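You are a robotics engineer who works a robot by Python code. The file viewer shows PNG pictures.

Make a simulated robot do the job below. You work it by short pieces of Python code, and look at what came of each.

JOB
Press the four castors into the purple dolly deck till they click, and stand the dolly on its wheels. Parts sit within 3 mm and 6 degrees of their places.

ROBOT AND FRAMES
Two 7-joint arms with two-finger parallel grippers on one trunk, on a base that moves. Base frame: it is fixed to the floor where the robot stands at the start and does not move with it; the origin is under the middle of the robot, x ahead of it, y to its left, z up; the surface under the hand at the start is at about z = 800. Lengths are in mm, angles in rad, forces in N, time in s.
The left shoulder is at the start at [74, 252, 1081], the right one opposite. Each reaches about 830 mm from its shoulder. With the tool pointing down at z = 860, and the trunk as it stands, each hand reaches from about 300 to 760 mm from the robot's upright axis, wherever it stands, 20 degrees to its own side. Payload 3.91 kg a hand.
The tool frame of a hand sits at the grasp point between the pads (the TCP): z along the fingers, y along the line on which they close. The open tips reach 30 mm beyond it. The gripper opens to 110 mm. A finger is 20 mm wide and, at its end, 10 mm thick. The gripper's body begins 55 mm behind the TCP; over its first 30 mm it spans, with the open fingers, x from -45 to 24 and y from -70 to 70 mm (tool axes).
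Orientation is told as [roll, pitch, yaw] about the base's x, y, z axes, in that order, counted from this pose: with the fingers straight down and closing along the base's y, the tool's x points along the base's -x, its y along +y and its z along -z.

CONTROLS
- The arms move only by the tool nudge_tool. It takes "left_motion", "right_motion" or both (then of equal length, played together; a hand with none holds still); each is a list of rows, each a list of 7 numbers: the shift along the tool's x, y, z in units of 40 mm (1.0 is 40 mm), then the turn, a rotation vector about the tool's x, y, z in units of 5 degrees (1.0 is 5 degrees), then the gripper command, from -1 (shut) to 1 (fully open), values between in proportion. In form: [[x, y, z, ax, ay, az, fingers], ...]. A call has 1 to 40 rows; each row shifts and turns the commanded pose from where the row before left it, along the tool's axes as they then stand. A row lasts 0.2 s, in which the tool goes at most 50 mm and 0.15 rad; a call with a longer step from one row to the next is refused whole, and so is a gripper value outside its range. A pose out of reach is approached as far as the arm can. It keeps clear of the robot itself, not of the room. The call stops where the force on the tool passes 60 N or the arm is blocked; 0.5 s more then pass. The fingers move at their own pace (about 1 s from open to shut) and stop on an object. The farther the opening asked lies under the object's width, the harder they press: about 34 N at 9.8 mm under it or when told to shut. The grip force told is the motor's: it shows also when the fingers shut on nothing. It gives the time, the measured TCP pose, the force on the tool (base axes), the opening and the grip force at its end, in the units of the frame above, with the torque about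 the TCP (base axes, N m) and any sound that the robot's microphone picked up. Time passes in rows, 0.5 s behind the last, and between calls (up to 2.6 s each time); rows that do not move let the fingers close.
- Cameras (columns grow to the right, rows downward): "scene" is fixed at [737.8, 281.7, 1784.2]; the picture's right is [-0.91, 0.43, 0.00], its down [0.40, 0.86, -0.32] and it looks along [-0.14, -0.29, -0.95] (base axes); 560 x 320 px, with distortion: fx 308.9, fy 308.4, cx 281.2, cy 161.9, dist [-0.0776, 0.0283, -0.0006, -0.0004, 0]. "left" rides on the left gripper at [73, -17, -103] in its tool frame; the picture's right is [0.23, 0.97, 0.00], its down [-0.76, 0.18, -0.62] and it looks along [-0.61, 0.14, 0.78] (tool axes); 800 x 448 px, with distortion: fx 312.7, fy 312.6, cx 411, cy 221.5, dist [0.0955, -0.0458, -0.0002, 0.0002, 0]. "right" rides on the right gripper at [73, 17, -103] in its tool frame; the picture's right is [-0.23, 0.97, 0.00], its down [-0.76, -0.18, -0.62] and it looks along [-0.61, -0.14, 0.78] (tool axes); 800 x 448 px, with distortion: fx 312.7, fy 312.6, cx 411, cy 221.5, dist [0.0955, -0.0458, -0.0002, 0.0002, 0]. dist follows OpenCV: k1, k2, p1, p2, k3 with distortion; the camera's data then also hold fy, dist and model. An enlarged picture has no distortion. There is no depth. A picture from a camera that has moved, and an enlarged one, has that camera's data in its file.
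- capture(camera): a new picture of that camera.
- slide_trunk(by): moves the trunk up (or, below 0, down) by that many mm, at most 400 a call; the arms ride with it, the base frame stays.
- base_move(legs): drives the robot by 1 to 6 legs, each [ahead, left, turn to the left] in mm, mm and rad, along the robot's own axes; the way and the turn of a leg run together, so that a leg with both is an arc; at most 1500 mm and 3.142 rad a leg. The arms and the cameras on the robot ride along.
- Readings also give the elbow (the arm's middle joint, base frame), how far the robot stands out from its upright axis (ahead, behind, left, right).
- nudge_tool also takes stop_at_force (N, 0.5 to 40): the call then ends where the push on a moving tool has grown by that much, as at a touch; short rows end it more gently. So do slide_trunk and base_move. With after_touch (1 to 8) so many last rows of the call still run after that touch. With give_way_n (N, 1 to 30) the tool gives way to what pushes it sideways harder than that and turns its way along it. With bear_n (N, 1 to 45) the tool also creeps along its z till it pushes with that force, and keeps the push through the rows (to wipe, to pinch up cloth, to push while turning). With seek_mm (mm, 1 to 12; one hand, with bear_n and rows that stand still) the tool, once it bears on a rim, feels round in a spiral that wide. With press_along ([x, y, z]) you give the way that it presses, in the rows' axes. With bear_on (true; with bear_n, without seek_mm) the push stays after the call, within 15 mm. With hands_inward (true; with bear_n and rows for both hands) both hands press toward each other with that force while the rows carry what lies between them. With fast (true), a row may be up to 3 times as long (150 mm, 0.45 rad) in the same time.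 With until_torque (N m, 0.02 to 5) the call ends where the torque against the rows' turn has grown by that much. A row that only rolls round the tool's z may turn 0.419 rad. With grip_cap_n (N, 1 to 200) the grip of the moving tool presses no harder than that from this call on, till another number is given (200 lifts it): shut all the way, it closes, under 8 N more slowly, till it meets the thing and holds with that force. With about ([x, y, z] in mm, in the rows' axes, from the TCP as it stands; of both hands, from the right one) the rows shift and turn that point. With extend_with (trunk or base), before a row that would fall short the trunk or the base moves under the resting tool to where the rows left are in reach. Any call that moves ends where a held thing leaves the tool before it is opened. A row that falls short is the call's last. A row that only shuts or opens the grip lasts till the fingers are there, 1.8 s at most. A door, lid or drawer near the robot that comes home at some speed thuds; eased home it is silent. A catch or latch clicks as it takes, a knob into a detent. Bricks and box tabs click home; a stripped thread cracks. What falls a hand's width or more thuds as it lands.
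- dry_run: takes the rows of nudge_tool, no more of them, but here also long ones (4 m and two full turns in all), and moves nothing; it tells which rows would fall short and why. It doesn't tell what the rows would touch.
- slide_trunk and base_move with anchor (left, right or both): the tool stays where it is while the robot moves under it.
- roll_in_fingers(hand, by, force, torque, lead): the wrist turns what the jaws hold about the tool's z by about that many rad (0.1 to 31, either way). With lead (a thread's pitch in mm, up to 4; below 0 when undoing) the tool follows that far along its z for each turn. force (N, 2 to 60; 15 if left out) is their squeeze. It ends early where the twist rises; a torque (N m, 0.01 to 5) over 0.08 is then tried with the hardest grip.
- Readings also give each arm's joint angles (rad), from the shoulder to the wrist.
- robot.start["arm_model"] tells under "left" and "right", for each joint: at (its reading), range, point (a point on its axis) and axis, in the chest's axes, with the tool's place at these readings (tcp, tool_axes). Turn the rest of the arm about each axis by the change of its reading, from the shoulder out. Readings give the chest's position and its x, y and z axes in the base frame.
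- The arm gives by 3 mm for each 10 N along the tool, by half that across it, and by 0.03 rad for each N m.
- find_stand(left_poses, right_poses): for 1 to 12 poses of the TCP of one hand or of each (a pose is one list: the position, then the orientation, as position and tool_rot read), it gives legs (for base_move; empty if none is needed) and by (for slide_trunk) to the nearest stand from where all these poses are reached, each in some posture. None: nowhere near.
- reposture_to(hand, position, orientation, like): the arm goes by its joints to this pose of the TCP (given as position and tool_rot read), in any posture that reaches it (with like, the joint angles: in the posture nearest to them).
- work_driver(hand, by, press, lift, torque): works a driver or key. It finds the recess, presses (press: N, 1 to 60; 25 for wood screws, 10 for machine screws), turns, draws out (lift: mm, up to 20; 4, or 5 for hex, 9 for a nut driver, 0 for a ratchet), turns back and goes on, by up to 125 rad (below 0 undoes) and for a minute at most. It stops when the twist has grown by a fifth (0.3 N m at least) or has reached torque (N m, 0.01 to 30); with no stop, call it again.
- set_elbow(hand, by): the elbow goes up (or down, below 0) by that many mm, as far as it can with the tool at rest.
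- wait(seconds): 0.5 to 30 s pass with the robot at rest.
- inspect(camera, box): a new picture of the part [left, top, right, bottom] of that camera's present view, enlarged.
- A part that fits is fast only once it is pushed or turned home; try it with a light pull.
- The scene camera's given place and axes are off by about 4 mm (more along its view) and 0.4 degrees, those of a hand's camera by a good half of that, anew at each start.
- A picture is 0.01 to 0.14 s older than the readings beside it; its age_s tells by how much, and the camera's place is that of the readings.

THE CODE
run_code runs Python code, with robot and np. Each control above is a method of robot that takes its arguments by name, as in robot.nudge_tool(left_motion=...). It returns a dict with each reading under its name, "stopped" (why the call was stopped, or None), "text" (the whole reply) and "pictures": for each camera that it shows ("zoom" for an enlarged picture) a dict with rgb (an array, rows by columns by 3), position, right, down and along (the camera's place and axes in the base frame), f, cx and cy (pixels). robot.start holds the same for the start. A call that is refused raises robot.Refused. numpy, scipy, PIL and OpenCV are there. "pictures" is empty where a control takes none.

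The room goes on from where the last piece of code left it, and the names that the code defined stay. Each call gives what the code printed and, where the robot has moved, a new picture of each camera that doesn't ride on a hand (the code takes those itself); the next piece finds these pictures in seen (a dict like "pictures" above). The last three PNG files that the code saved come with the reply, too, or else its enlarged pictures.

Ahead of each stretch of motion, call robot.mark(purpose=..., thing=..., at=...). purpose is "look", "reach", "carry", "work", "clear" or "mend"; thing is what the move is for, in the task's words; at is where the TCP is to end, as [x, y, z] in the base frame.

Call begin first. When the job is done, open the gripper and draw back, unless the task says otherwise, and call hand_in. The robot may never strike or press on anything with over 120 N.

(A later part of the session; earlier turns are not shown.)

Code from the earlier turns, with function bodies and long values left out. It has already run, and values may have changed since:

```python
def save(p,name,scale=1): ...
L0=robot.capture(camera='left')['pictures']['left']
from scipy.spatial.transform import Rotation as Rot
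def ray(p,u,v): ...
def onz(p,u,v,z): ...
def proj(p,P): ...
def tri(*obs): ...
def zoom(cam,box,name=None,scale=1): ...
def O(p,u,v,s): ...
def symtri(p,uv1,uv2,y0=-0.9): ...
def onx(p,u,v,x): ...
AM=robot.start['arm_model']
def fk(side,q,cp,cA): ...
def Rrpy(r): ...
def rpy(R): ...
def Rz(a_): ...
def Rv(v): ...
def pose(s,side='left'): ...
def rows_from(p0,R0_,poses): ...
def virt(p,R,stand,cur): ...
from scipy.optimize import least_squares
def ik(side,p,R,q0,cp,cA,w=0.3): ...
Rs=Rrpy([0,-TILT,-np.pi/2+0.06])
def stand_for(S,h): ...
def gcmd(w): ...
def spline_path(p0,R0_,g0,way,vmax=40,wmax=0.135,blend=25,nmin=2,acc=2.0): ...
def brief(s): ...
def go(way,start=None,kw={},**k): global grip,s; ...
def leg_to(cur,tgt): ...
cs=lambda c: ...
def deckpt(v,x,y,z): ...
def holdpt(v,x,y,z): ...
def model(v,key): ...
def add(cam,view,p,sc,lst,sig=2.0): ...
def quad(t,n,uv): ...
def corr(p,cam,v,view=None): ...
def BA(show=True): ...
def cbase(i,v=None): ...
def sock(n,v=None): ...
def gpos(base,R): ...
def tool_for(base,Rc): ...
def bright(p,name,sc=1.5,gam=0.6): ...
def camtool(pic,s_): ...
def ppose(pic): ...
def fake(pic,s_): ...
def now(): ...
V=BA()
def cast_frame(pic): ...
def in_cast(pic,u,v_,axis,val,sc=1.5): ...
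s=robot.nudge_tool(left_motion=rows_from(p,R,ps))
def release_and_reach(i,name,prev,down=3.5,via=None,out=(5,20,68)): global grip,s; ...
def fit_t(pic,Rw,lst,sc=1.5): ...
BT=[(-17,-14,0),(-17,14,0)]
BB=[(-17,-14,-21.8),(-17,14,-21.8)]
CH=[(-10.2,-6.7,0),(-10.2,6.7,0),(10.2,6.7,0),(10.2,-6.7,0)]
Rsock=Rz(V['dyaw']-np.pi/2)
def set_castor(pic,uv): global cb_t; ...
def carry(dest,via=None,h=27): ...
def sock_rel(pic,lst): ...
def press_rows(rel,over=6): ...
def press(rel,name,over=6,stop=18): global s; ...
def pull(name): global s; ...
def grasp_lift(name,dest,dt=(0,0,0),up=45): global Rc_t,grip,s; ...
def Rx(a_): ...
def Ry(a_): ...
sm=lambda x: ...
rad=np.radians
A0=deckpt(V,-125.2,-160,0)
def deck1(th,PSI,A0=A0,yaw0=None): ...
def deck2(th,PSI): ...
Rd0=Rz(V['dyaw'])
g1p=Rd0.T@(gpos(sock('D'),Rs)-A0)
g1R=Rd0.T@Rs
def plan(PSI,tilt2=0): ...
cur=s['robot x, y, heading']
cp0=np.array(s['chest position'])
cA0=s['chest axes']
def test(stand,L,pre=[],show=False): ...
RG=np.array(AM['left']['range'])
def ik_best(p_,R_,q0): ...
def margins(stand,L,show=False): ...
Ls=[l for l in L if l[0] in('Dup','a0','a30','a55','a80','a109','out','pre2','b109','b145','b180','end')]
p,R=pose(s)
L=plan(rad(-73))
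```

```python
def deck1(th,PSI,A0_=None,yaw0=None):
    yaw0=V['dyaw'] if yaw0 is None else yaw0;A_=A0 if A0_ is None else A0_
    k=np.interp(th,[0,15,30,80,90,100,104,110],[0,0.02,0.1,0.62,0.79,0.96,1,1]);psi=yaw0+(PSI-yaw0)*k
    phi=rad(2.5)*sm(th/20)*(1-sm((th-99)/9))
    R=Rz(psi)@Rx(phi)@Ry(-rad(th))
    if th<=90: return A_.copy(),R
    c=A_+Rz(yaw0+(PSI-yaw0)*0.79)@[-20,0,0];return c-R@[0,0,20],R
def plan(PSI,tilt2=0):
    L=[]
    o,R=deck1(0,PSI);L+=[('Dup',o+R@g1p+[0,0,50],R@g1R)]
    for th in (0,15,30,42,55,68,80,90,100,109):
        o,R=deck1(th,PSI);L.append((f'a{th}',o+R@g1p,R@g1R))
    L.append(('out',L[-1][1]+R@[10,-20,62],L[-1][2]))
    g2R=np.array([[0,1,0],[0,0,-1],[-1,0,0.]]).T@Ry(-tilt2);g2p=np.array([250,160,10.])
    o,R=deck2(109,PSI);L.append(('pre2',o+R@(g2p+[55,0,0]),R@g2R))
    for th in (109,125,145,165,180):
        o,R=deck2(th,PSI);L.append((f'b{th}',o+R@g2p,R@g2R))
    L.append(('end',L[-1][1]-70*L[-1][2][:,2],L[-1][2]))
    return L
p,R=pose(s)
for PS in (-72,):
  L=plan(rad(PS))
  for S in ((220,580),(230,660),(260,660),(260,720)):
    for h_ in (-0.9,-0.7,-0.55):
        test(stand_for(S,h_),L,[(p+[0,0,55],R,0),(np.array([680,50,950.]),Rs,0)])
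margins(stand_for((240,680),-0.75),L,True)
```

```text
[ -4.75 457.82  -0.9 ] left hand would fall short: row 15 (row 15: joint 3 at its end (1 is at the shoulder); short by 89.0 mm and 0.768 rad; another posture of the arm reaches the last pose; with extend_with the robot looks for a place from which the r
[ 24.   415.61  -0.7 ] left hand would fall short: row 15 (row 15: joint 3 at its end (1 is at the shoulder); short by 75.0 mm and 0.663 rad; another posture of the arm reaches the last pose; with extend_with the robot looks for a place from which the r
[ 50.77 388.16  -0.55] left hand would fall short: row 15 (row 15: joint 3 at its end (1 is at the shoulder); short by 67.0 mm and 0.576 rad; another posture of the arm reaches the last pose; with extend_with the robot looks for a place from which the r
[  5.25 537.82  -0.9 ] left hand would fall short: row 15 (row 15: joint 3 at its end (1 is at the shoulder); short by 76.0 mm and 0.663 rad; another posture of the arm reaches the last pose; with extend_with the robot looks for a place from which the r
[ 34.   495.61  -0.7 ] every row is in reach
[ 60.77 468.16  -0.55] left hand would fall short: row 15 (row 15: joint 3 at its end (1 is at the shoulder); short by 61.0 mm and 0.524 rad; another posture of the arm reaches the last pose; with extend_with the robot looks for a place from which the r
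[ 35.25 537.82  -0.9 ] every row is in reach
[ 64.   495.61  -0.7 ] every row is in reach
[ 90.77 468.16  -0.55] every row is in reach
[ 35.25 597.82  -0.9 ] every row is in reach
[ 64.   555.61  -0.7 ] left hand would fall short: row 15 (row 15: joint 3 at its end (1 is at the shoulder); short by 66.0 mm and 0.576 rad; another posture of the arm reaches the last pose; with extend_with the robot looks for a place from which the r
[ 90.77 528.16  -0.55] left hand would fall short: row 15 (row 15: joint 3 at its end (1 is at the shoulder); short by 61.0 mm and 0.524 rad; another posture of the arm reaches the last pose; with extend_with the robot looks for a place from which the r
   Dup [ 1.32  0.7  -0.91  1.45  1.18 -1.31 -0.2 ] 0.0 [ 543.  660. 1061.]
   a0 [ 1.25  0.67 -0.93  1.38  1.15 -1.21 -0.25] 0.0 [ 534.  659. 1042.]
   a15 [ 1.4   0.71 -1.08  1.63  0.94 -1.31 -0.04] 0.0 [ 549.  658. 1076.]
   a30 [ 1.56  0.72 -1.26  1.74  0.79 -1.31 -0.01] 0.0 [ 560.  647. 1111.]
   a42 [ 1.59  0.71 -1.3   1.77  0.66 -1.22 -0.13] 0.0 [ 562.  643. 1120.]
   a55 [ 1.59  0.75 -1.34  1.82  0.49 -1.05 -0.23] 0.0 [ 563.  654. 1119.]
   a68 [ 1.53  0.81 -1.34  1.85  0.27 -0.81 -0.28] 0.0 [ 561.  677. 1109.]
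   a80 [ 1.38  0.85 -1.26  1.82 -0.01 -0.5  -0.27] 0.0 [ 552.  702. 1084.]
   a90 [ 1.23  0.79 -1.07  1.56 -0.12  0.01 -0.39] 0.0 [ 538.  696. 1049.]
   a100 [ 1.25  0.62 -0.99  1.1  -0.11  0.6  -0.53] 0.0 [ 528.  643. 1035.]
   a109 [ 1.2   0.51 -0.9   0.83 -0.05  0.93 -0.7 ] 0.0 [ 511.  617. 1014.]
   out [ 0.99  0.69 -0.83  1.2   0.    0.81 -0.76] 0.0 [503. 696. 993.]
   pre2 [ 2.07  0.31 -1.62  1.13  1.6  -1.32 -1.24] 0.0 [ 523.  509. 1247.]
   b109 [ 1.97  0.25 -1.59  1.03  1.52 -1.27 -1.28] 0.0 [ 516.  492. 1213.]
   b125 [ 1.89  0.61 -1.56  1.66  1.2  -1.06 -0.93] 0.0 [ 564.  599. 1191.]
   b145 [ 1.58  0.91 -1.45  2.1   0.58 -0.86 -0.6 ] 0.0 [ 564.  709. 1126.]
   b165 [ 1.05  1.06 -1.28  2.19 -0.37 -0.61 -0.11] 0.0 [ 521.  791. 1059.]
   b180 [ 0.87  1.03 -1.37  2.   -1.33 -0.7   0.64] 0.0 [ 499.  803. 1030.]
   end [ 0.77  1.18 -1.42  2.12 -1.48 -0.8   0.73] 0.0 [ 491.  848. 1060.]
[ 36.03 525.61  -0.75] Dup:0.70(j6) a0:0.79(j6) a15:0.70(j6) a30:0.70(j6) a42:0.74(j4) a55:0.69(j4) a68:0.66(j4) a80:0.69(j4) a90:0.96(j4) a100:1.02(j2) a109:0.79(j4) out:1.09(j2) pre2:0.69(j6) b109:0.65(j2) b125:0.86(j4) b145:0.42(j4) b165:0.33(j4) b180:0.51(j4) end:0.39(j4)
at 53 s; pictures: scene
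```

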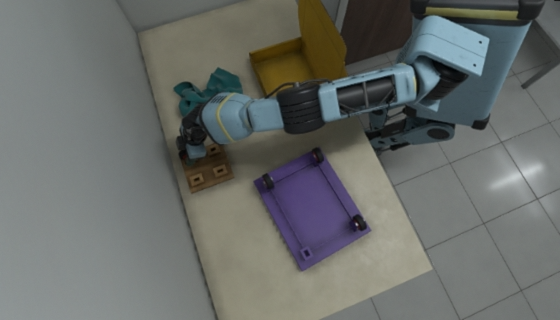

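```python
r2=grasp_lift('fourth castor','D',(0,0.6,1.0),up=50);bright(r2,'r2.png',gam=0.75)
r3=zoom('left',[290,50,540,190]);bright(r3,'r3.png',gam=0.75)
cur=s['robot x, y, heading'];p,R=pose(s)
stand2=[22,527,-0.848]
for pre in ([(np.array([720,40,945.]),Rs,0)],[(np.array([720,120,945.]),Rs,0)],[(np.array([750,40,945.]),Rz(0.6)@Rs,0),(np.array([655,285,940.]),Rs,0)],[(np.array([660,-20,945.]),Rs,0)],[(np.array([655,45,990.]),Rs,0)],[]):
    test(stand2,L,pre)
```

```text
t 53.4 stop: None | p [860.9, -150.1, 867.1] rot [-0.007, -0.436, -0.053] F [0.3, 1.6, 0.6] T [0.05, 0.04, -0.03] w 27.1 34.3 q [-1.147, 2.396, 0.609, 0.85, 1.902, -0.663, 0.923] el [560.1, 8.3, 1190.8]
    left joints allow a turn about the tool's z of : [3.84, -2.269]
4 rows
t 54.6 stop: None | p [860.5, -150.1, 917.7] rot [-0.007, -0.436, -0.053] F [-0.1, 0.1, -0.9] T [0.01, 0.03, -0.02] w 27.1 34.1 q [-0.997, 2.367, 0.545, 0.946, 1.897, -0.719, 0.934] el [562.3, 23.7, 1229.6]
    left joints allow a turn about the tool's z of : [3.84, -2.269]
[ 22.   527.    -0.85] left hand would fall short: row 14 (row 14: joint 3 at its end (1 is at the shoulder); short by 71.0 mm and 0.628 rad; another posture of the arm reaches the last pose; with extend_with the robot looks for a place from which the r
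[ 22.   527.    -0.85] left hand would fall short: row 14 (row 14: joint 3 at its end (1 is at the shoulder); short by 71.0 mm and 0.628 rad; another posture of the arm reaches the last pose; with extend_with the robot looks for a place from which the r
[ 22.   527.    -0.85] every row is in reach
[ 22.   527.    -0.85] every row is in reach
[ 22.   527.    -0.85] left hand would fall short: row 14 (row 14: joint 3 at its end (1 is at the shoulder); short by 72.0 mm and 0.628 rad; another posture of the arm reaches the last pose; with extend_with the robot looks for a place from which the r
[ 22.   527.    -0.85] left hand would fall short: row 11, 12, 13, 14, 18, 19 (row 11: joint 1, 2 at its end (1 is at the shoulder); short by 26.0 mm and 0.122 rad; another posture of the arm reaches the last pose; with extend_with the robot looks for a
at 55 s; pictures: scene, r2.png, r3.png
```

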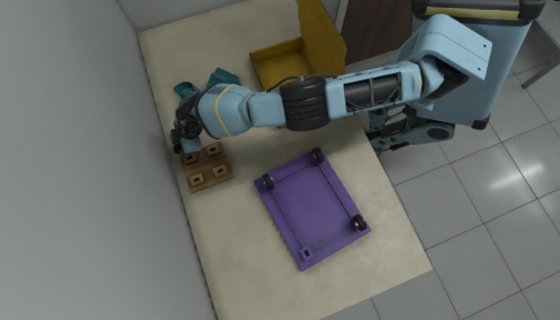

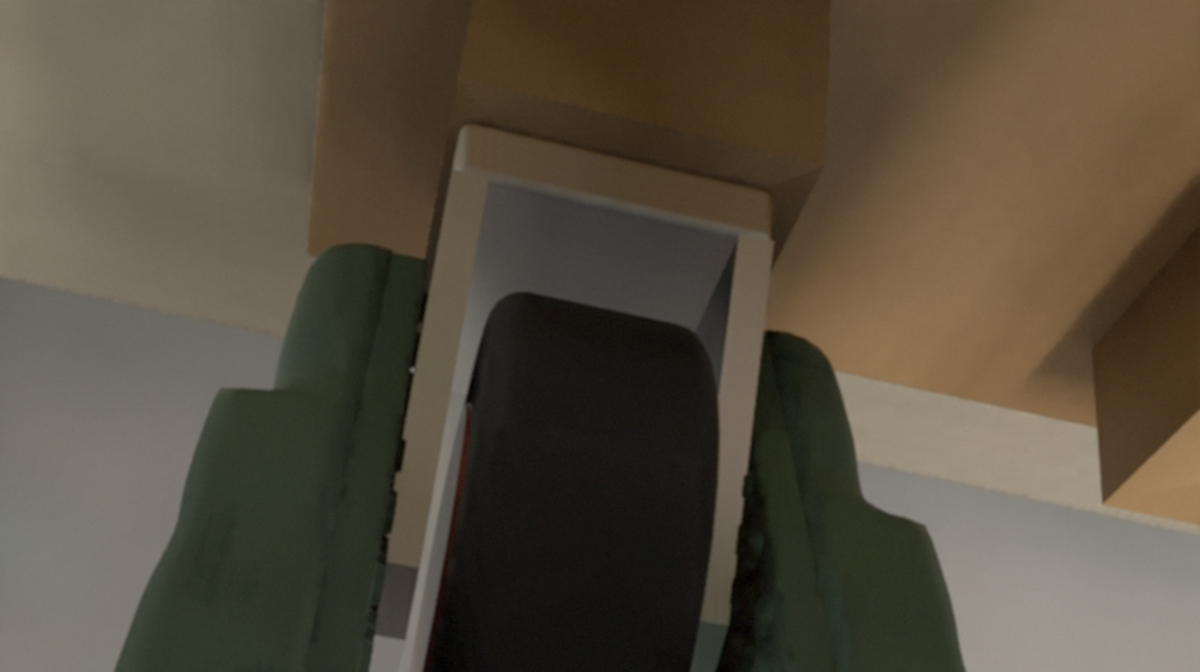

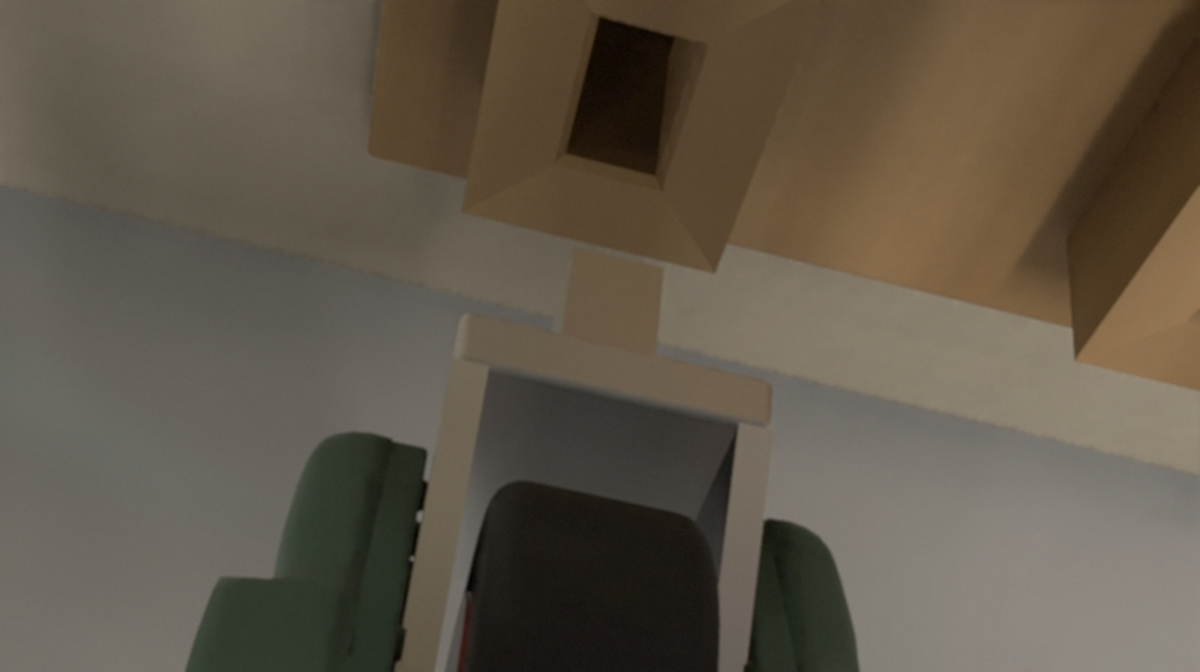

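```python
Rc_t=Rrpy([-0.001,-0.436,0.001]).T
set_castor(r3,[(462,312),(773,383),(574,248),(664,268)])
for y in (-20,-80,-140): test(stand2,L,[(np.array([655,y,985.]),Rs,0)])
pa,Ra=tool_for(sock('D')+[0,0,28],Rsock)
robot.mark(purpose='carry',thing='fourth castor',at=pa.tolist())
go([(np.array([655,-40,985.]),Ra,-1)],vmax=38)
```

```text
cb_t [10.397 -0.202 33.958] [0.024 0.073 0.119 0.17 ]
[ 22.   527.    -0.85] every row is in reach
[ 22.   527.    -0.85] left hand would fall short: row 12, 13, 14, 15, 19, 20 (row 12: joint 1, 2 at its end (1 is at the shoulder); short by 26.0 mm and 0.122 rad; another posture of the arm reaches the last pose; with extend_with the robot looks for a
[ 22.   527.    -0.85] left hand would fall short: row 12, 13, 14, 15, 19, 20 (row 12: joint 1, 2 at its end (1 is at the shoulder); short by 26.0 mm and 0.122 rad; another posture of the arm reaches the last pose; with extend_with the robot looks for a
13 rows
t 57.7 stop: None | p [656.2, -36.6, 984.1] rot [0.002, -0.436, -1.515] F [-0.3, -0.5, -0.5] T [0.02, 0.02, -0.03] w 27.1 33.6 q [-0.171, 1.29, 0.599, 1.901, 1.566, -1.323, -0.506] el [467.3, 287.8, 1122.0]
    left joints allow a turn about the tool's z of : [2.443, -3.491]
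at 58 s; pictures: scene
```

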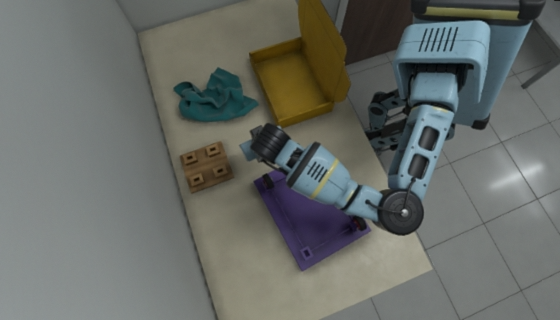

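```python
cur=s['robot x, y, heading']
test(stand2,L)
p,R=pose(s)
robot.mark(purpose='carry',thing='fourth castor',at=pa.tolist())
s=robot.base_move(legs=[leg_to(cur,[cur[0],cur[1]+pa[1]-p[1],cur[2]])]);brief(s);cur=s['robot x, y, heading'];print(cur)
test(stand2,L)
test(stand2,[('x',*pose(s))]+L)
```

```text
[ 22.   527.    -0.85] every row is in reach
t 60.3 stop: None | p [653.5, 290.5, 984.7] rot [0.004, -0.435, -1.516] F [-0.3, 0.0, -0.1] T [0.03, 0.0, 0.02] w 27.1 33.4 q [-0.171, 1.292, 0.595, 1.901, 1.566, -1.319, -0.503] el [465.7, 615.8, 1119.2]
[13.7, 260.8, -0.855]
[ 22.   527.    -0.85] every row is in reach
[ 22.   527.    -0.85] every row is in reach
at 60 s; pictures: scene
```

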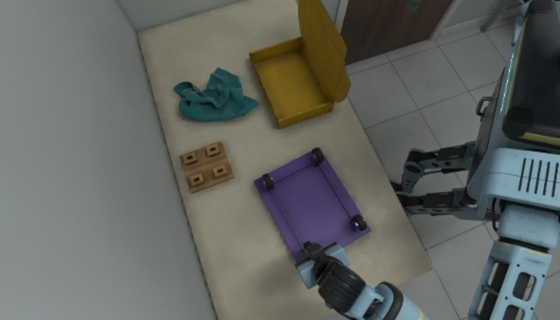

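```python
s=robot.base_move(legs=[leg_to(cur,stand2)],anchor='left');brief(s);cur=s['robot x, y, heading'];print(cur,s['chest position'])
cp0=np.array(s['chest position']);cA0=s['chest axes']
test(cur,L)
r4=zoom('left',[290,0,540,140]);bright(r4,'r4.png')
```

```text
t 66.2 stop: None | p [656.4, 285.2, 984.2] rot [0.002, -0.435, -1.518] F [0.3, 0.5, -1.1] T [0.02, 0.0, 0.01] w 27.1 34.0 q [-0.744, 2.363, 0.661, 1.525, 2.114, -0.641, -0.272] el [560.5, 624.7, 1294.3]
[24.4, 520.9, -0.854] [37.9, 502.3, 1205.8]
[ 24.4  520.9   -0.85] left hand would fall short: row 11, 12, 13, 14, 18, 19 (row 11: joint 1, 2 at its end (1 is at the shoulder); short by 24.0 mm and 0.122 rad; another posture of the arm reaches the last pose; with extend_with the robot looks for a
at 66 s; pictures: scene, r4.png
```

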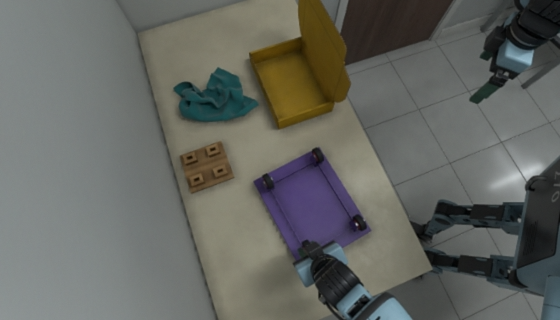

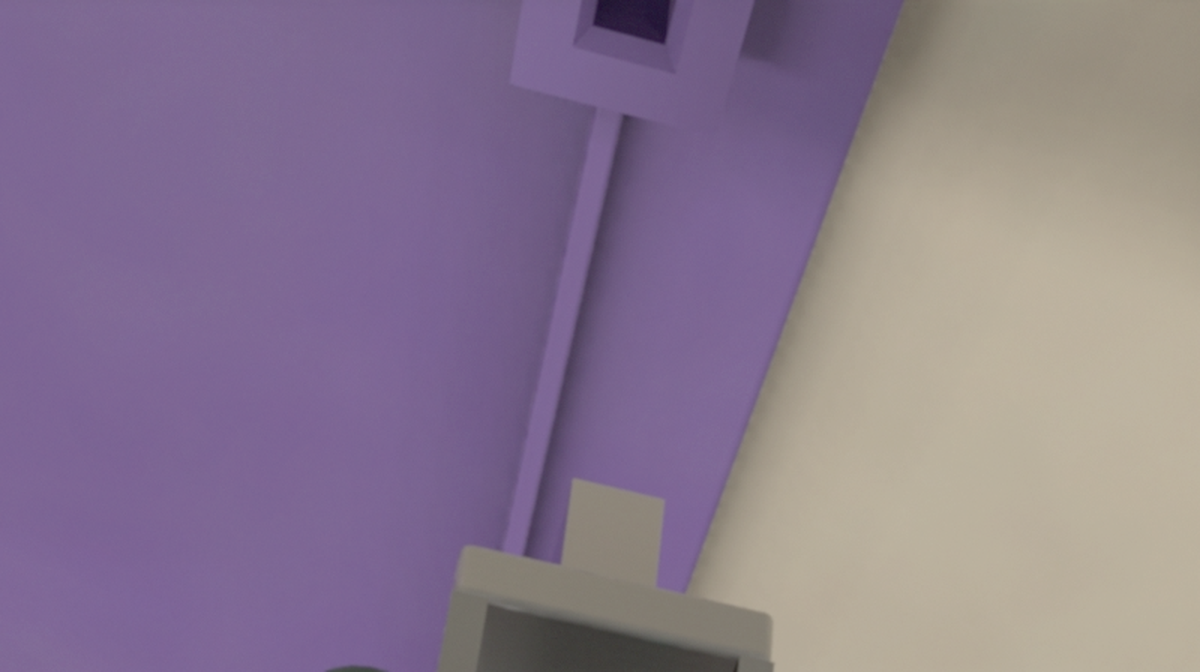

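```python
q0=np.array(s['left_joint angles']);p,R=pose(s)
for seed in ([1.3,0.7,-0.9,1.45,1.18,-1.4,-0.2],[1.8,0.8,-1.6,1.5,1.4,-1.1,-0.1],[0.9,0.55,-0.2,1.5,1.2,-1.7,-0.4]):
    qn,e_=ik('left',p,R,np.array(seed),cp0,cA0);print(qn,e_)
    for t in np.linspace(0,1,9):
        tt,Rt,pp,_=fk('left',q0+(qn-q0)*t,cp0,cA0);print('  ',round(t,2),tt.round(),int(np.linalg.norm(tt-p)),Rt[:,2].round(2),pp[3].round())
for PS in (-72,-60,-50,-40): test(cur,plan(rad(PS)))
```

```text
[ 1.334  0.838 -0.804  1.522  1.242 -1.414 -0.182] 8.061237900737382e-05
   0.0 [655. 285. 984.] 1 [ 0.02 -0.42 -0.91] [ 559.  625. 1294.]
   0.12 [ 745.  390. 1038.] 147 [ 0.21 -0.38 -0.9 ] [ 549.  706. 1315.]
   0.25 [ 790.  493. 1058.] 257 [ 0.29 -0.33 -0.9 ] [ 533.  778. 1303.]
   0.38 [ 800.  565. 1040.] 319 [ 0.3  -0.32 -0.9 ] [ 517.  829. 1263.]
   0.5 [790. 588. 997.] 331 [ 0.24 -0.34 -0.91] [ 510.  851. 1205.]
   0.62 [768. 557. 953.] 295 [ 0.15 -0.38 -0.91] [ 513.  839. 1146.]
   0.75 [739. 482. 930.] 220 [ 0.07 -0.42 -0.91] [ 525.  796. 1099.]
   0.88 [702. 385. 940.] 118 [ 0.01 -0.43 -0.9 ] [ 541.  729. 1076.]
   1.0 [656. 285. 984.] 0 [ 0.02 -0.42 -0.91] [ 554.  649. 1086.]
[ 1.798  0.964 -1.527  1.522  1.557 -1.083 -0.122] 9.323349433295763e-05
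   0.0 [655. 285. 984.] 1 [ 0.02 -0.42 -0.91] [ 559.  625. 1294.]
   0.12 [ 755.  401. 1043.] 162 [ 0.23 -0.38 -0.9 ] [ 545.  708. 1325.]
   0.25 [ 800.  514. 1062.] 280 [ 0.33 -0.34 -0.88] [ 525.  784. 1317.]
   0.38 [ 805.  586. 1035.] 339 [ 0.32 -0.35 -0.88] [ 509.  836. 1278.]
   0.5 [788. 595. 983.] 337 [ 0.24 -0.4  -0.88] [ 505.  856. 1222.]
   0.62 [760. 545. 938.] 283 [ 0.13 -0.46 -0.88] [ 516.  840. 1169.]
   0.75 [726. 457. 921.] 195 [ 0.03 -0.5  -0.87] [ 537.  794. 1137.]
   0.88 [689. 363. 939.] 95 [-0.03 -0.48 -0.88] [ 560.  730. 1138.]
   1.0 [656. 285. 984.] 0 [ 0.02 -0.42 -0.91] [ 573.  663. 1176.]
[ 1.122  0.581 -0.321  1.522  0.922 -1.701 -0.334] 0.00014177171955072652
   0.0 [655. 285. 984.] 1 [ 0.02 -0.42 -0.91] [ 559.  625. 1294.]
   0.12 [ 744.  391. 1039.] 147 [ 0.2  -0.38 -0.9 ] [ 551.  712. 1306.]
   0.25 [ 789.  495. 1058.] 259 [ 0.29 -0.33 -0.9 ] [ 535.  787. 1284.]
   0.38 [ 801.  571. 1038.] 324 [ 0.3 -0.3 -0.9] [ 517.  837. 1234.]
   0.5 [791. 599. 993.] 341 [ 0.25 -0.31 -0.92] [ 506.  854. 1167.]
   0.62 [771. 571. 946.] 310 [ 0.17 -0.35 -0.92] [ 503.  834. 1098.]
   0.75 [743. 496. 921.] 236 [ 0.09 -0.38 -0.92] [ 507.  780. 1043.]
   0.88 [706. 394. 932.] 130 [ 0.03 -0.41 -0.91] [ 514.  699. 1013.]
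   1.0 [656. 285. 984.] 0 [ 0.02 -0.42 -0.91] [ 516.  605. 1017.]
[ 24.4  520.9   -0.85] left hand would fall short: row 11, 12, 13, 14, 18, 19 (row 11: joint 1, 2 at its end (1 is at the shoulder); short by 24.0 mm and 0.122 rad; another posture of the arm reaches the last pose; with extend_with the robot looks for a
[ 24.4  520.9   -0.85] left hand would fall short: row 13, 14, 18, 19 (row 13: joint 2 at its end (1 is at the shoulder); short by 8.0 mm and 0.07 rad; another posture of the arm reaches the last pose; with extend_with the robot looks for a place from w
[ 24.4  520.9   -0.85] left hand would fall short: row 13, 14, 17, 18, 19 (row 13: joint 2 at its end (1 is at the shoulder); short by 10.0 mm and 0.087 rad; another posture of the arm reaches the last pose; with extend_with the robot looks for a place 
[ 24.4  520.9   -0.85] left hand would fall short: row 12, 13, 14, 15, 16, 17, 18, 19 (row 12: joint 1, 2 at its end (1 is at the shoulder); short by 28.0 mm and 0.0 rad; no clear posture reaches the last pose from here; it does with the base -71.0 mm a
at 66 s; pictures: scene
```

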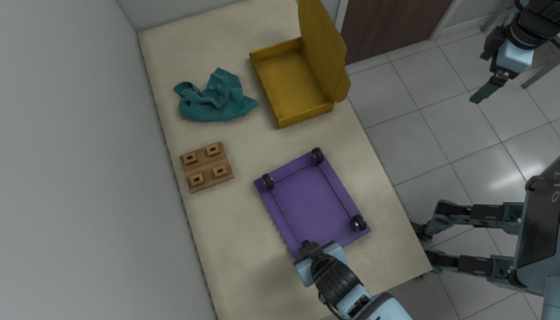

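```python
pt=np.array([pa[0],pa[1],984.]);qn,e_=ik('left',pt,Ra,np.array([1.45,0.8,-1.0,1.5,1.25,-1.35,-0.2]),cp0,cA0);print(qn)
robot.mark(purpose='mend',thing='fourth castor',at=pt.tolist())
try:
    s=robot.reposture_to(hand='left',position=pt.tolist(),orientation=rpy(Ra).tolist(),like=qn.tolist());brief(s)
except robot.Refused as ex: print('refused',ex)
```

```text
[ 1.41   0.904 -0.951  1.556  1.316 -1.334 -0.132]
refused it found no way there; nothing moved
at 66 s; pictures: scene
```

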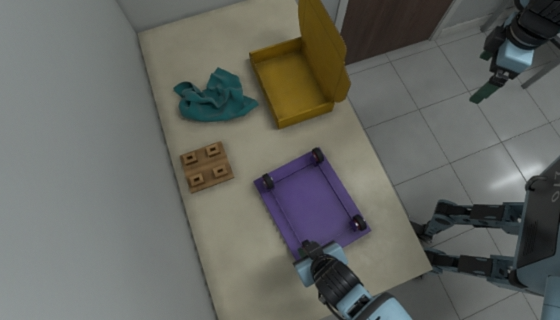

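```python
for v_ in ([600,500,960],[595,530,955],[590,560,950],[570,520,950],[570,550,930],[620,570,950]):
    test(cur,L,[(np.array(v_,float),Ra,-1)])
```

```text
[ 24.4  520.9   -0.85] every row is in reach
[ 24.4  520.9   -0.85] every row is in reach
[ 24.4  520.9   -0.85] every row is in reach
[ 24.4  520.9   -0.85] every row is in reach
[ 24.4  520.9   -0.85] every row is in reach
[ 24.4  520.9   -0.85] every row is in reach
at 66 s; pictures: scene
```

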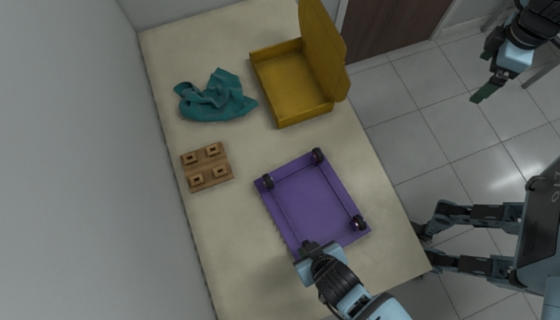

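```python
robot.mark(purpose='mend',thing='fourth castor',at=[595,515,945])
go([(np.array([595,515,945.]),Ra,-1)],vmax=38)
test(cur,L)
```

```text
8 rows
t 68.7 stop: None | p [595.4, 515.8, 943.6] rot [-0.004, -0.44, -1.508] F [-0.8, -0.4, -1.0] T [0.05, -0.01, 0.02] w 27.1 34.3 q [-0.227, 1.307, 0.457, 2.122, 1.428, -1.15, -0.26] el [474.6, 880.4, 1120.2]
    left joints allow a turn about the tool's z of : [2.618, -3.316]
[ 24.4  520.9   -0.85] every row is in reach
at 69 s; pictures: scene
```

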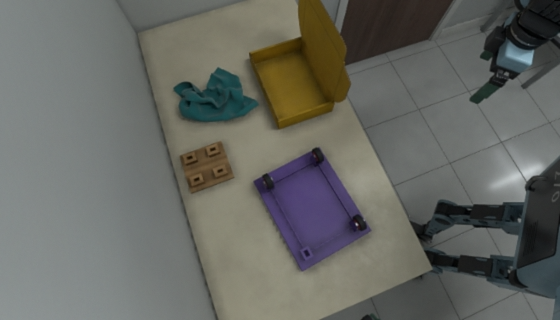

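```python
s=robot.set_elbow(hand='left',by=-70);brief(s)
p,R=pose(s)
way=[(pa+[-5,22,16],Ra,-1),(pa,Ra,-1)]
fine=spline_path(p,R,-1,way,vmax=[34,12])
test(cur,L[1:],fine)
```

```text
t 69.8 stop: None | p [595.6, 515.7, 944.1] rot [-0.004, -0.44, -1.508] F [0.5, -1.6, -1.4] T [0.01, -0.02, -0.04] w 27.1 33.6 q [0.021, 1.107, 0.367, 2.122, 1.33, -1.382, -0.307] el [457.3, 864.1, 1053.5]
[ 24.4  520.9   -0.85] every row is in reach
at 70 s; pictures: scene
```

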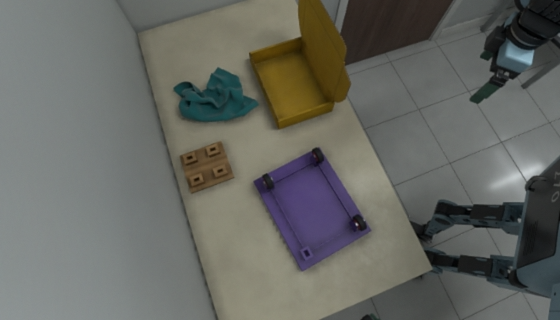

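```python
robot.mark(purpose='carry',thing='fourth castor',at=pa.tolist())
go(way,vmax=[34,12])
r5=zoom('left',[290,30,540,170]);bright(r5,'r5.png')
```

```text
11 rows
t 72.3 stop: None | p [652.5, 288.5, 903.3] rot [0.002, -0.437, -1.503] F [0.2, -0.1, -1.0] T [0.05, 0.02, -0.02] w 27.1 34.0 q [1.031, 0.672, -0.492, 1.491, 0.986, -1.442, -0.302] el [510.7, 638.3, 1010.3]
    left joints allow a turn about the tool's z of : [2.793, -4.363]
at 72 s; pictures: scene, r5.png
```

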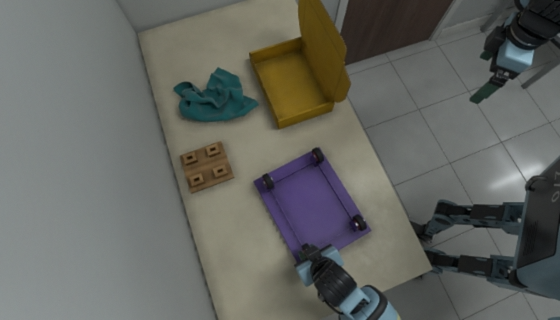

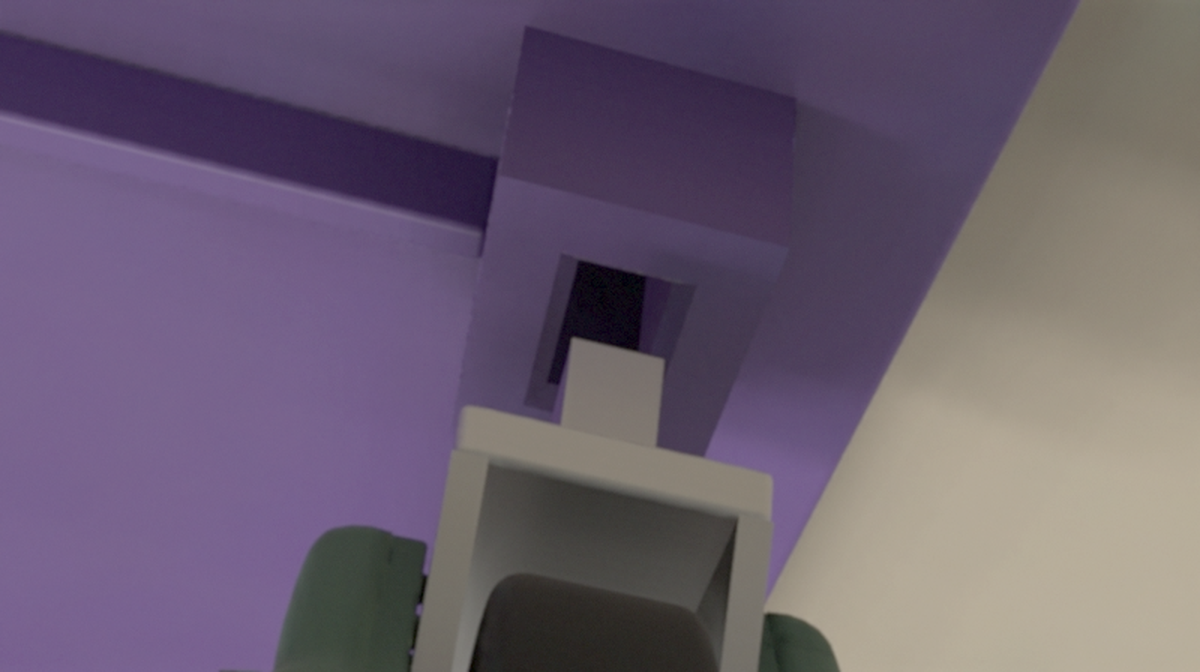

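```python
set_castor(r5,[(461,403),(773,474),(572,337),(664,358)])
rel=sock_rel(r5,list(zip(BT+BB+CH[:2]+CH[3:],[(498,176),(788,247),(525,27),(797,98),(561,253),(696,286),(523,404)])))
print(sock('D'))
if np.abs(rel[:2]).max()<2.5:
    press(rel*[0.8,1,1],'fourth castor')
    r6=zoom('left',[290,50,540,190]);bright(r6,'r6.png');s_seat=s
```

```text
cb_t [10.842 -0.399 33.375] [0.122 0.103 0.079 0.153]
rel [  0.054  -0.282 -26.501] [0.132 0.105 0.094 0.113 0.023 0.124 0.131] rot [-0.003  0.001 -0.005] world [652.256 284.091 841.971]
[652.261 285.586 840.377]
t 74.6 stop: None | p [652.0, 290.7, 878.0] rot [-0.002, -0.438, -1.5] F [0.4, -0.5, 11.4] T [0.17, 0.19, 0.0] w 27.1 33.9 q [0.998, 0.658, -0.499, 1.452, 0.972, -1.384, -0.332] el [509.7, 641.0, 999.3]
    left joints allow a turn about the tool's z of : [2.793, -4.363]
    heard : snap
went down 25.299999999999955
at 75 s; pictures: scene, r6.png
```

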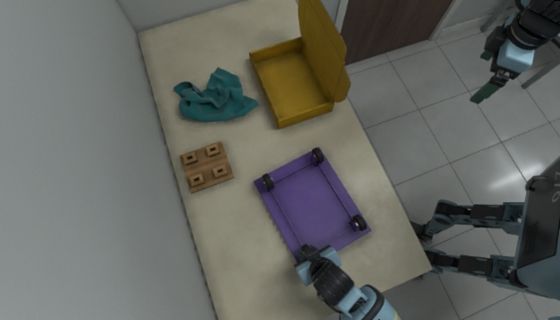

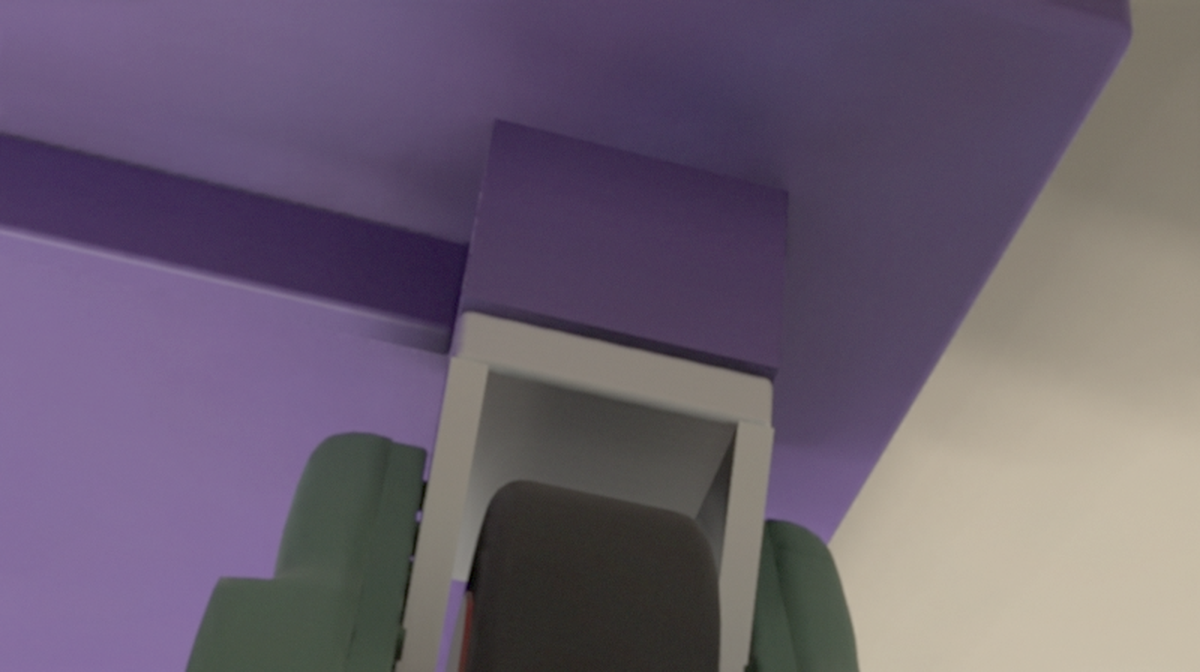

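```python
pull('fourth castor')
r7=zoom('left',[290,50,540,190]);bright(r7,'r7.png')
ZT=800.2;A0=deckpt(V,-125.2,-160,0);A0[2]=ZT
ps_,Rs_=pose(s_seat);Rs_=Rot.from_matrix([Rs_,ppose(r6)[1]]).mean().as_matrix()
g1p=Rd0.T@(ps_-A0);g1R=Rd0.T@Rs_;print(g1p,rpy(g1R))
PSI=rad(-73)
def a_pose(th):
    o,R=deck1(th,PSI);return o+R@g1p,R@g1R,-1
for th in range(0,110,10):
    o,R=deck1(th,PSI);print(th,a_pose(th)[0].round(),[(o+R@x).round() for x in ([0,320,0],[250,0,0],[213,15,77])])
L=plan(PSI);test(cur,L[2:])
```

```text
t 75.6 stop: None | p [651.8, 290.4, 878.4] rot [-0.001, -0.438, -1.501] F [-0.3, 0.1, -6.3] T [0.03, 0.04, 0.04] w 27.1 33.3 q [0.998, 0.66, -0.499, 1.461, 0.97, -1.389, -0.325] el [508.1, 642.6, 998.7]
    left_mean force : [0.4, 0.27, -5.1]
    right_mean force : [0.0, 0.12, -0.03]
    left joints allow a turn about the tool's z of : [2.793, -4.363]
rose 0.39999999999997726
[213.572 285.44   77.8  ] [-0.002 -0.438 -1.563]
0 [652. 291. 878.] [array([437., 312., 800.]), array([706.,   8., 800.]), array([668.,  21., 877.])]
10 [641. 284. 920.] [array([442., 312., 807.]), array([703.,   3., 844.]), array([652.,  14., 913.])]
20 [631. 271. 959.] [array([457., 312., 814.]), array([692., -11., 886.]), array([631.,   1., 946.])]
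30 [622. 259. 987.] [array([479., 311., 814.]), array([672., -28., 925.]), array([603., -11., 974.])]
40 [ 626.  239. 1009.] [array([523., 305., 814.]), array([643., -54., 961.]), array([569., -25., 997.])]
50 [ 624.  225. 1026.] [array([566., 293., 814.]), array([605., -70., 992.]), array([ 532.,  -29., 1013.])]
60 [ 621.  217. 1036.] [array([607., 275., 814.]), array([ 563.,  -75., 1017.]), array([ 494.,  -22., 1024.])]
70 [ 618.  215. 1040.] [array([644., 251., 814.]), array([ 520.,  -66., 1035.]), array([ 460.,   -4., 1027.])]
80 [ 619.  218. 1036.] [array([678., 223., 814.]), array([ 481.,  -45., 1046.]), array([ 432.,   23., 1024.])]
90 [ 645.  208. 1026.] [array([725., 167., 814.]), array([ 448.,  -14., 1050.]), array([ 420.,   60., 1014.])]
100 [ 674.  192. 1012.] [array([753., 100., 817.]), array([ 428.,   28., 1050.]), array([ 420.,   99., 1001.])]
[ 24.4  520.9   -0.85] every row is in reach
at 76 s; pictures: scene, r7.png
```

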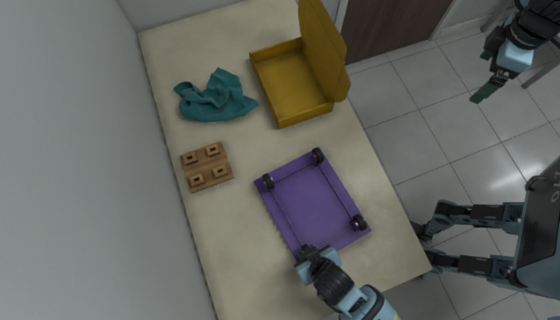

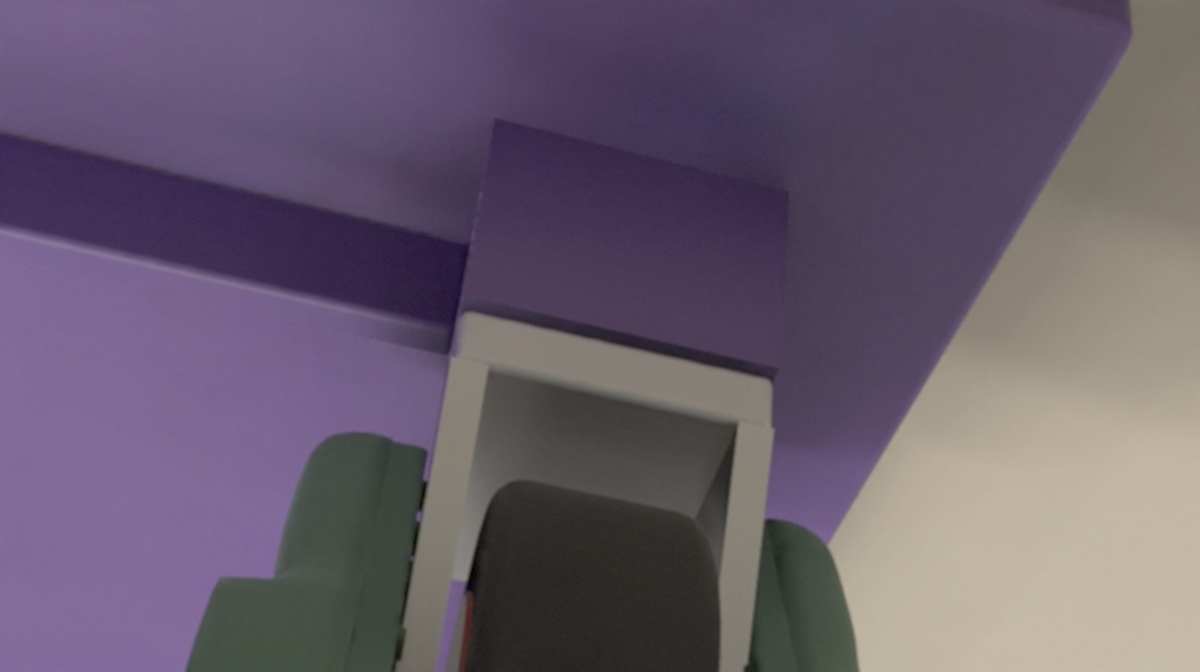

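```python
def arc(fn,t0,t1,wmax=0.075,vmax=18,acc=2.5):
    u=np.linspace(t0,t1,400);PP=[fn(t) for t in u]
    RR=Rot.from_matrix([x[1] for x in PP]);dr=(RR[:-1].inv()*RR[1:]).magnitude();dx=np.linalg.norm(np.diff([x[0] for x in PP],axis=0),axis=1)
    c=np.r_[0,np.cumsum(np.maximum(dx/vmax,dr/wmax))];N=2
    while True:
        k=np.arange(N);w=np.minimum(1,np.minimum(k+0.8,N-1-k+0.8)/acc)
        if w.sum()>=c[-1]: break
        N+=1
    return [fn(t) for t in np.interp(np.cumsum(w)/w.sum()*c[-1],c,u)]
robot.mark(purpose='work',thing='dolly',at=a_pose(109)[0].tolist())
ps=arc(a_pose,0,38)
s=robot.nudge_tool(left_motion=rows_from(*pose(s),ps));print(len(ps));brief(s);print(ps[-1][0],rpy(ps[-1][1]))
t1=zoom('left',[290,50,540,190]);bright(t1,'t1.png')
t2=zoom('scene',[220,110,440,300],'t2.png',2)
```

```text
12
t 79.0 stop: None | p [623.7, 240.9, 1007.5] rot [0.7, -0.294, -2.023] F [0.7, 1.6, -6.4] T [0.29, -0.17, 0.13] w 27.1 34.1 q [1.185, 0.684, -0.723, 1.833, 0.536, -1.468, -0.353] el [530.7, 618.2, 1034.2]
    left joints allow a turn about the tool's z of : [3.142, -3.84]
[ 625.32   242.78  1005.263] [ 0.699 -0.304 -2.024]
at 79 s; pictures: scene, t1.png, t2.png
```

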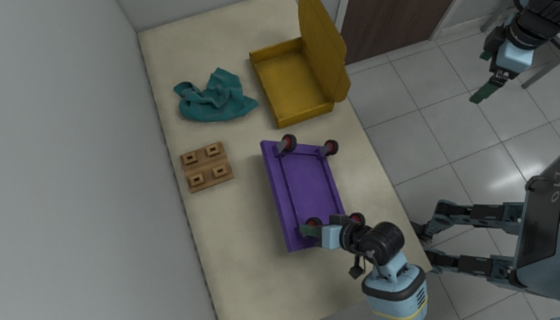

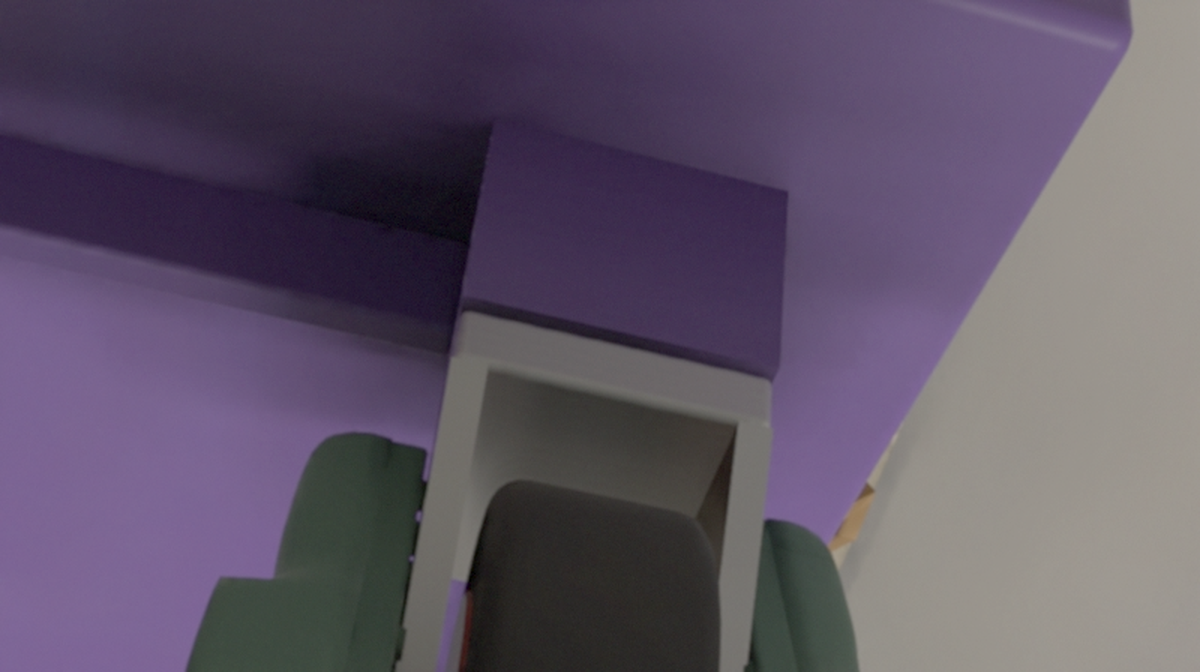

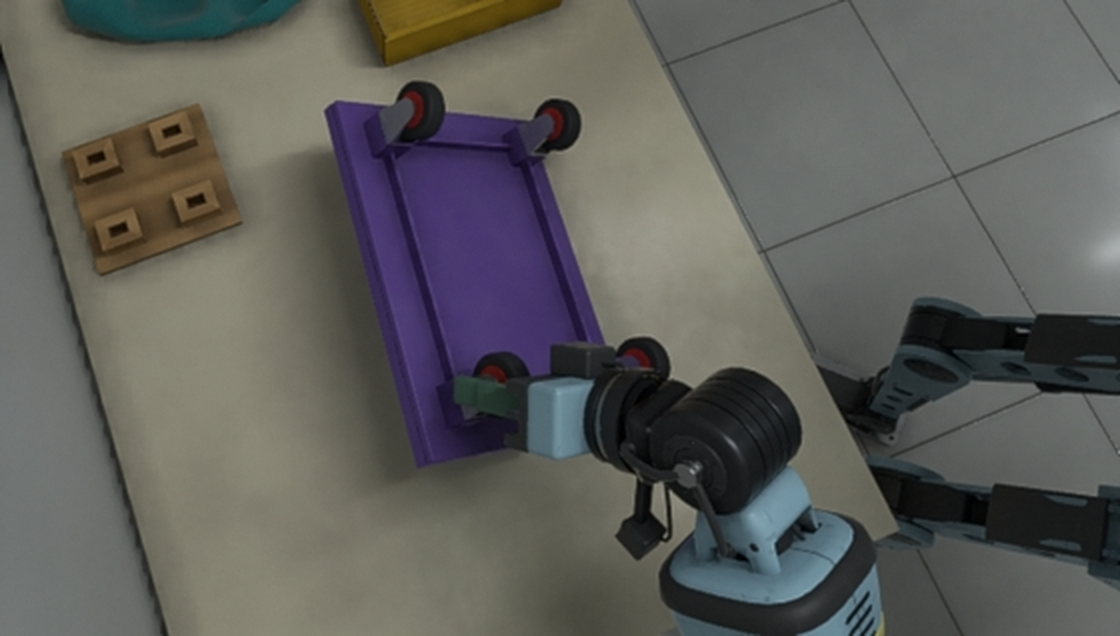

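```python
ps=arc(a_pose,38,101,wmax=0.08)
dr_=robot.dry_run(left_motion=rows_from(*a_pose(38)[:2],ps+arc(a_pose,101,110)))['text'];print(dr_,len(ps))
if 'every row' in dr_:
    s=robot.nudge_tool(left_motion=rows_from(*a_pose(38)[:2],ps));brief(s);print(ps[-1][0],rpy(ps[-1][1]))
    t3=zoom('left',[290,50,540,190]);bright(t3,'t3.png')
    t4=zoom('scene',[220,110,440,300],'t4.png',2)
    t5=robot.capture(camera='left')['pictures']['left'];bright(t5,'t5.png',gam=0.7)
```

```text
every row is in reach 22
t 83.9 stop: None | p [674.4, 190.9, 1008.8] rot [1.722, 0.105, 3.045] F [0.3, 0.7, -5.5] T [0.26, 0.11, -0.07] w 27.1 34.3 q [1.306, 0.787, -1.178, 1.114, 0.232, 0.667, -0.716] el [544.2, 635.5, 1060.8]
    left joints allow a turn about the tool's z of : [2.793, -4.014]
[ 675.765  192.898 1009.556] [1.73  0.109 3.044]
at 84 s; pictures: scene, t3.png, t4.png, t5.png
```

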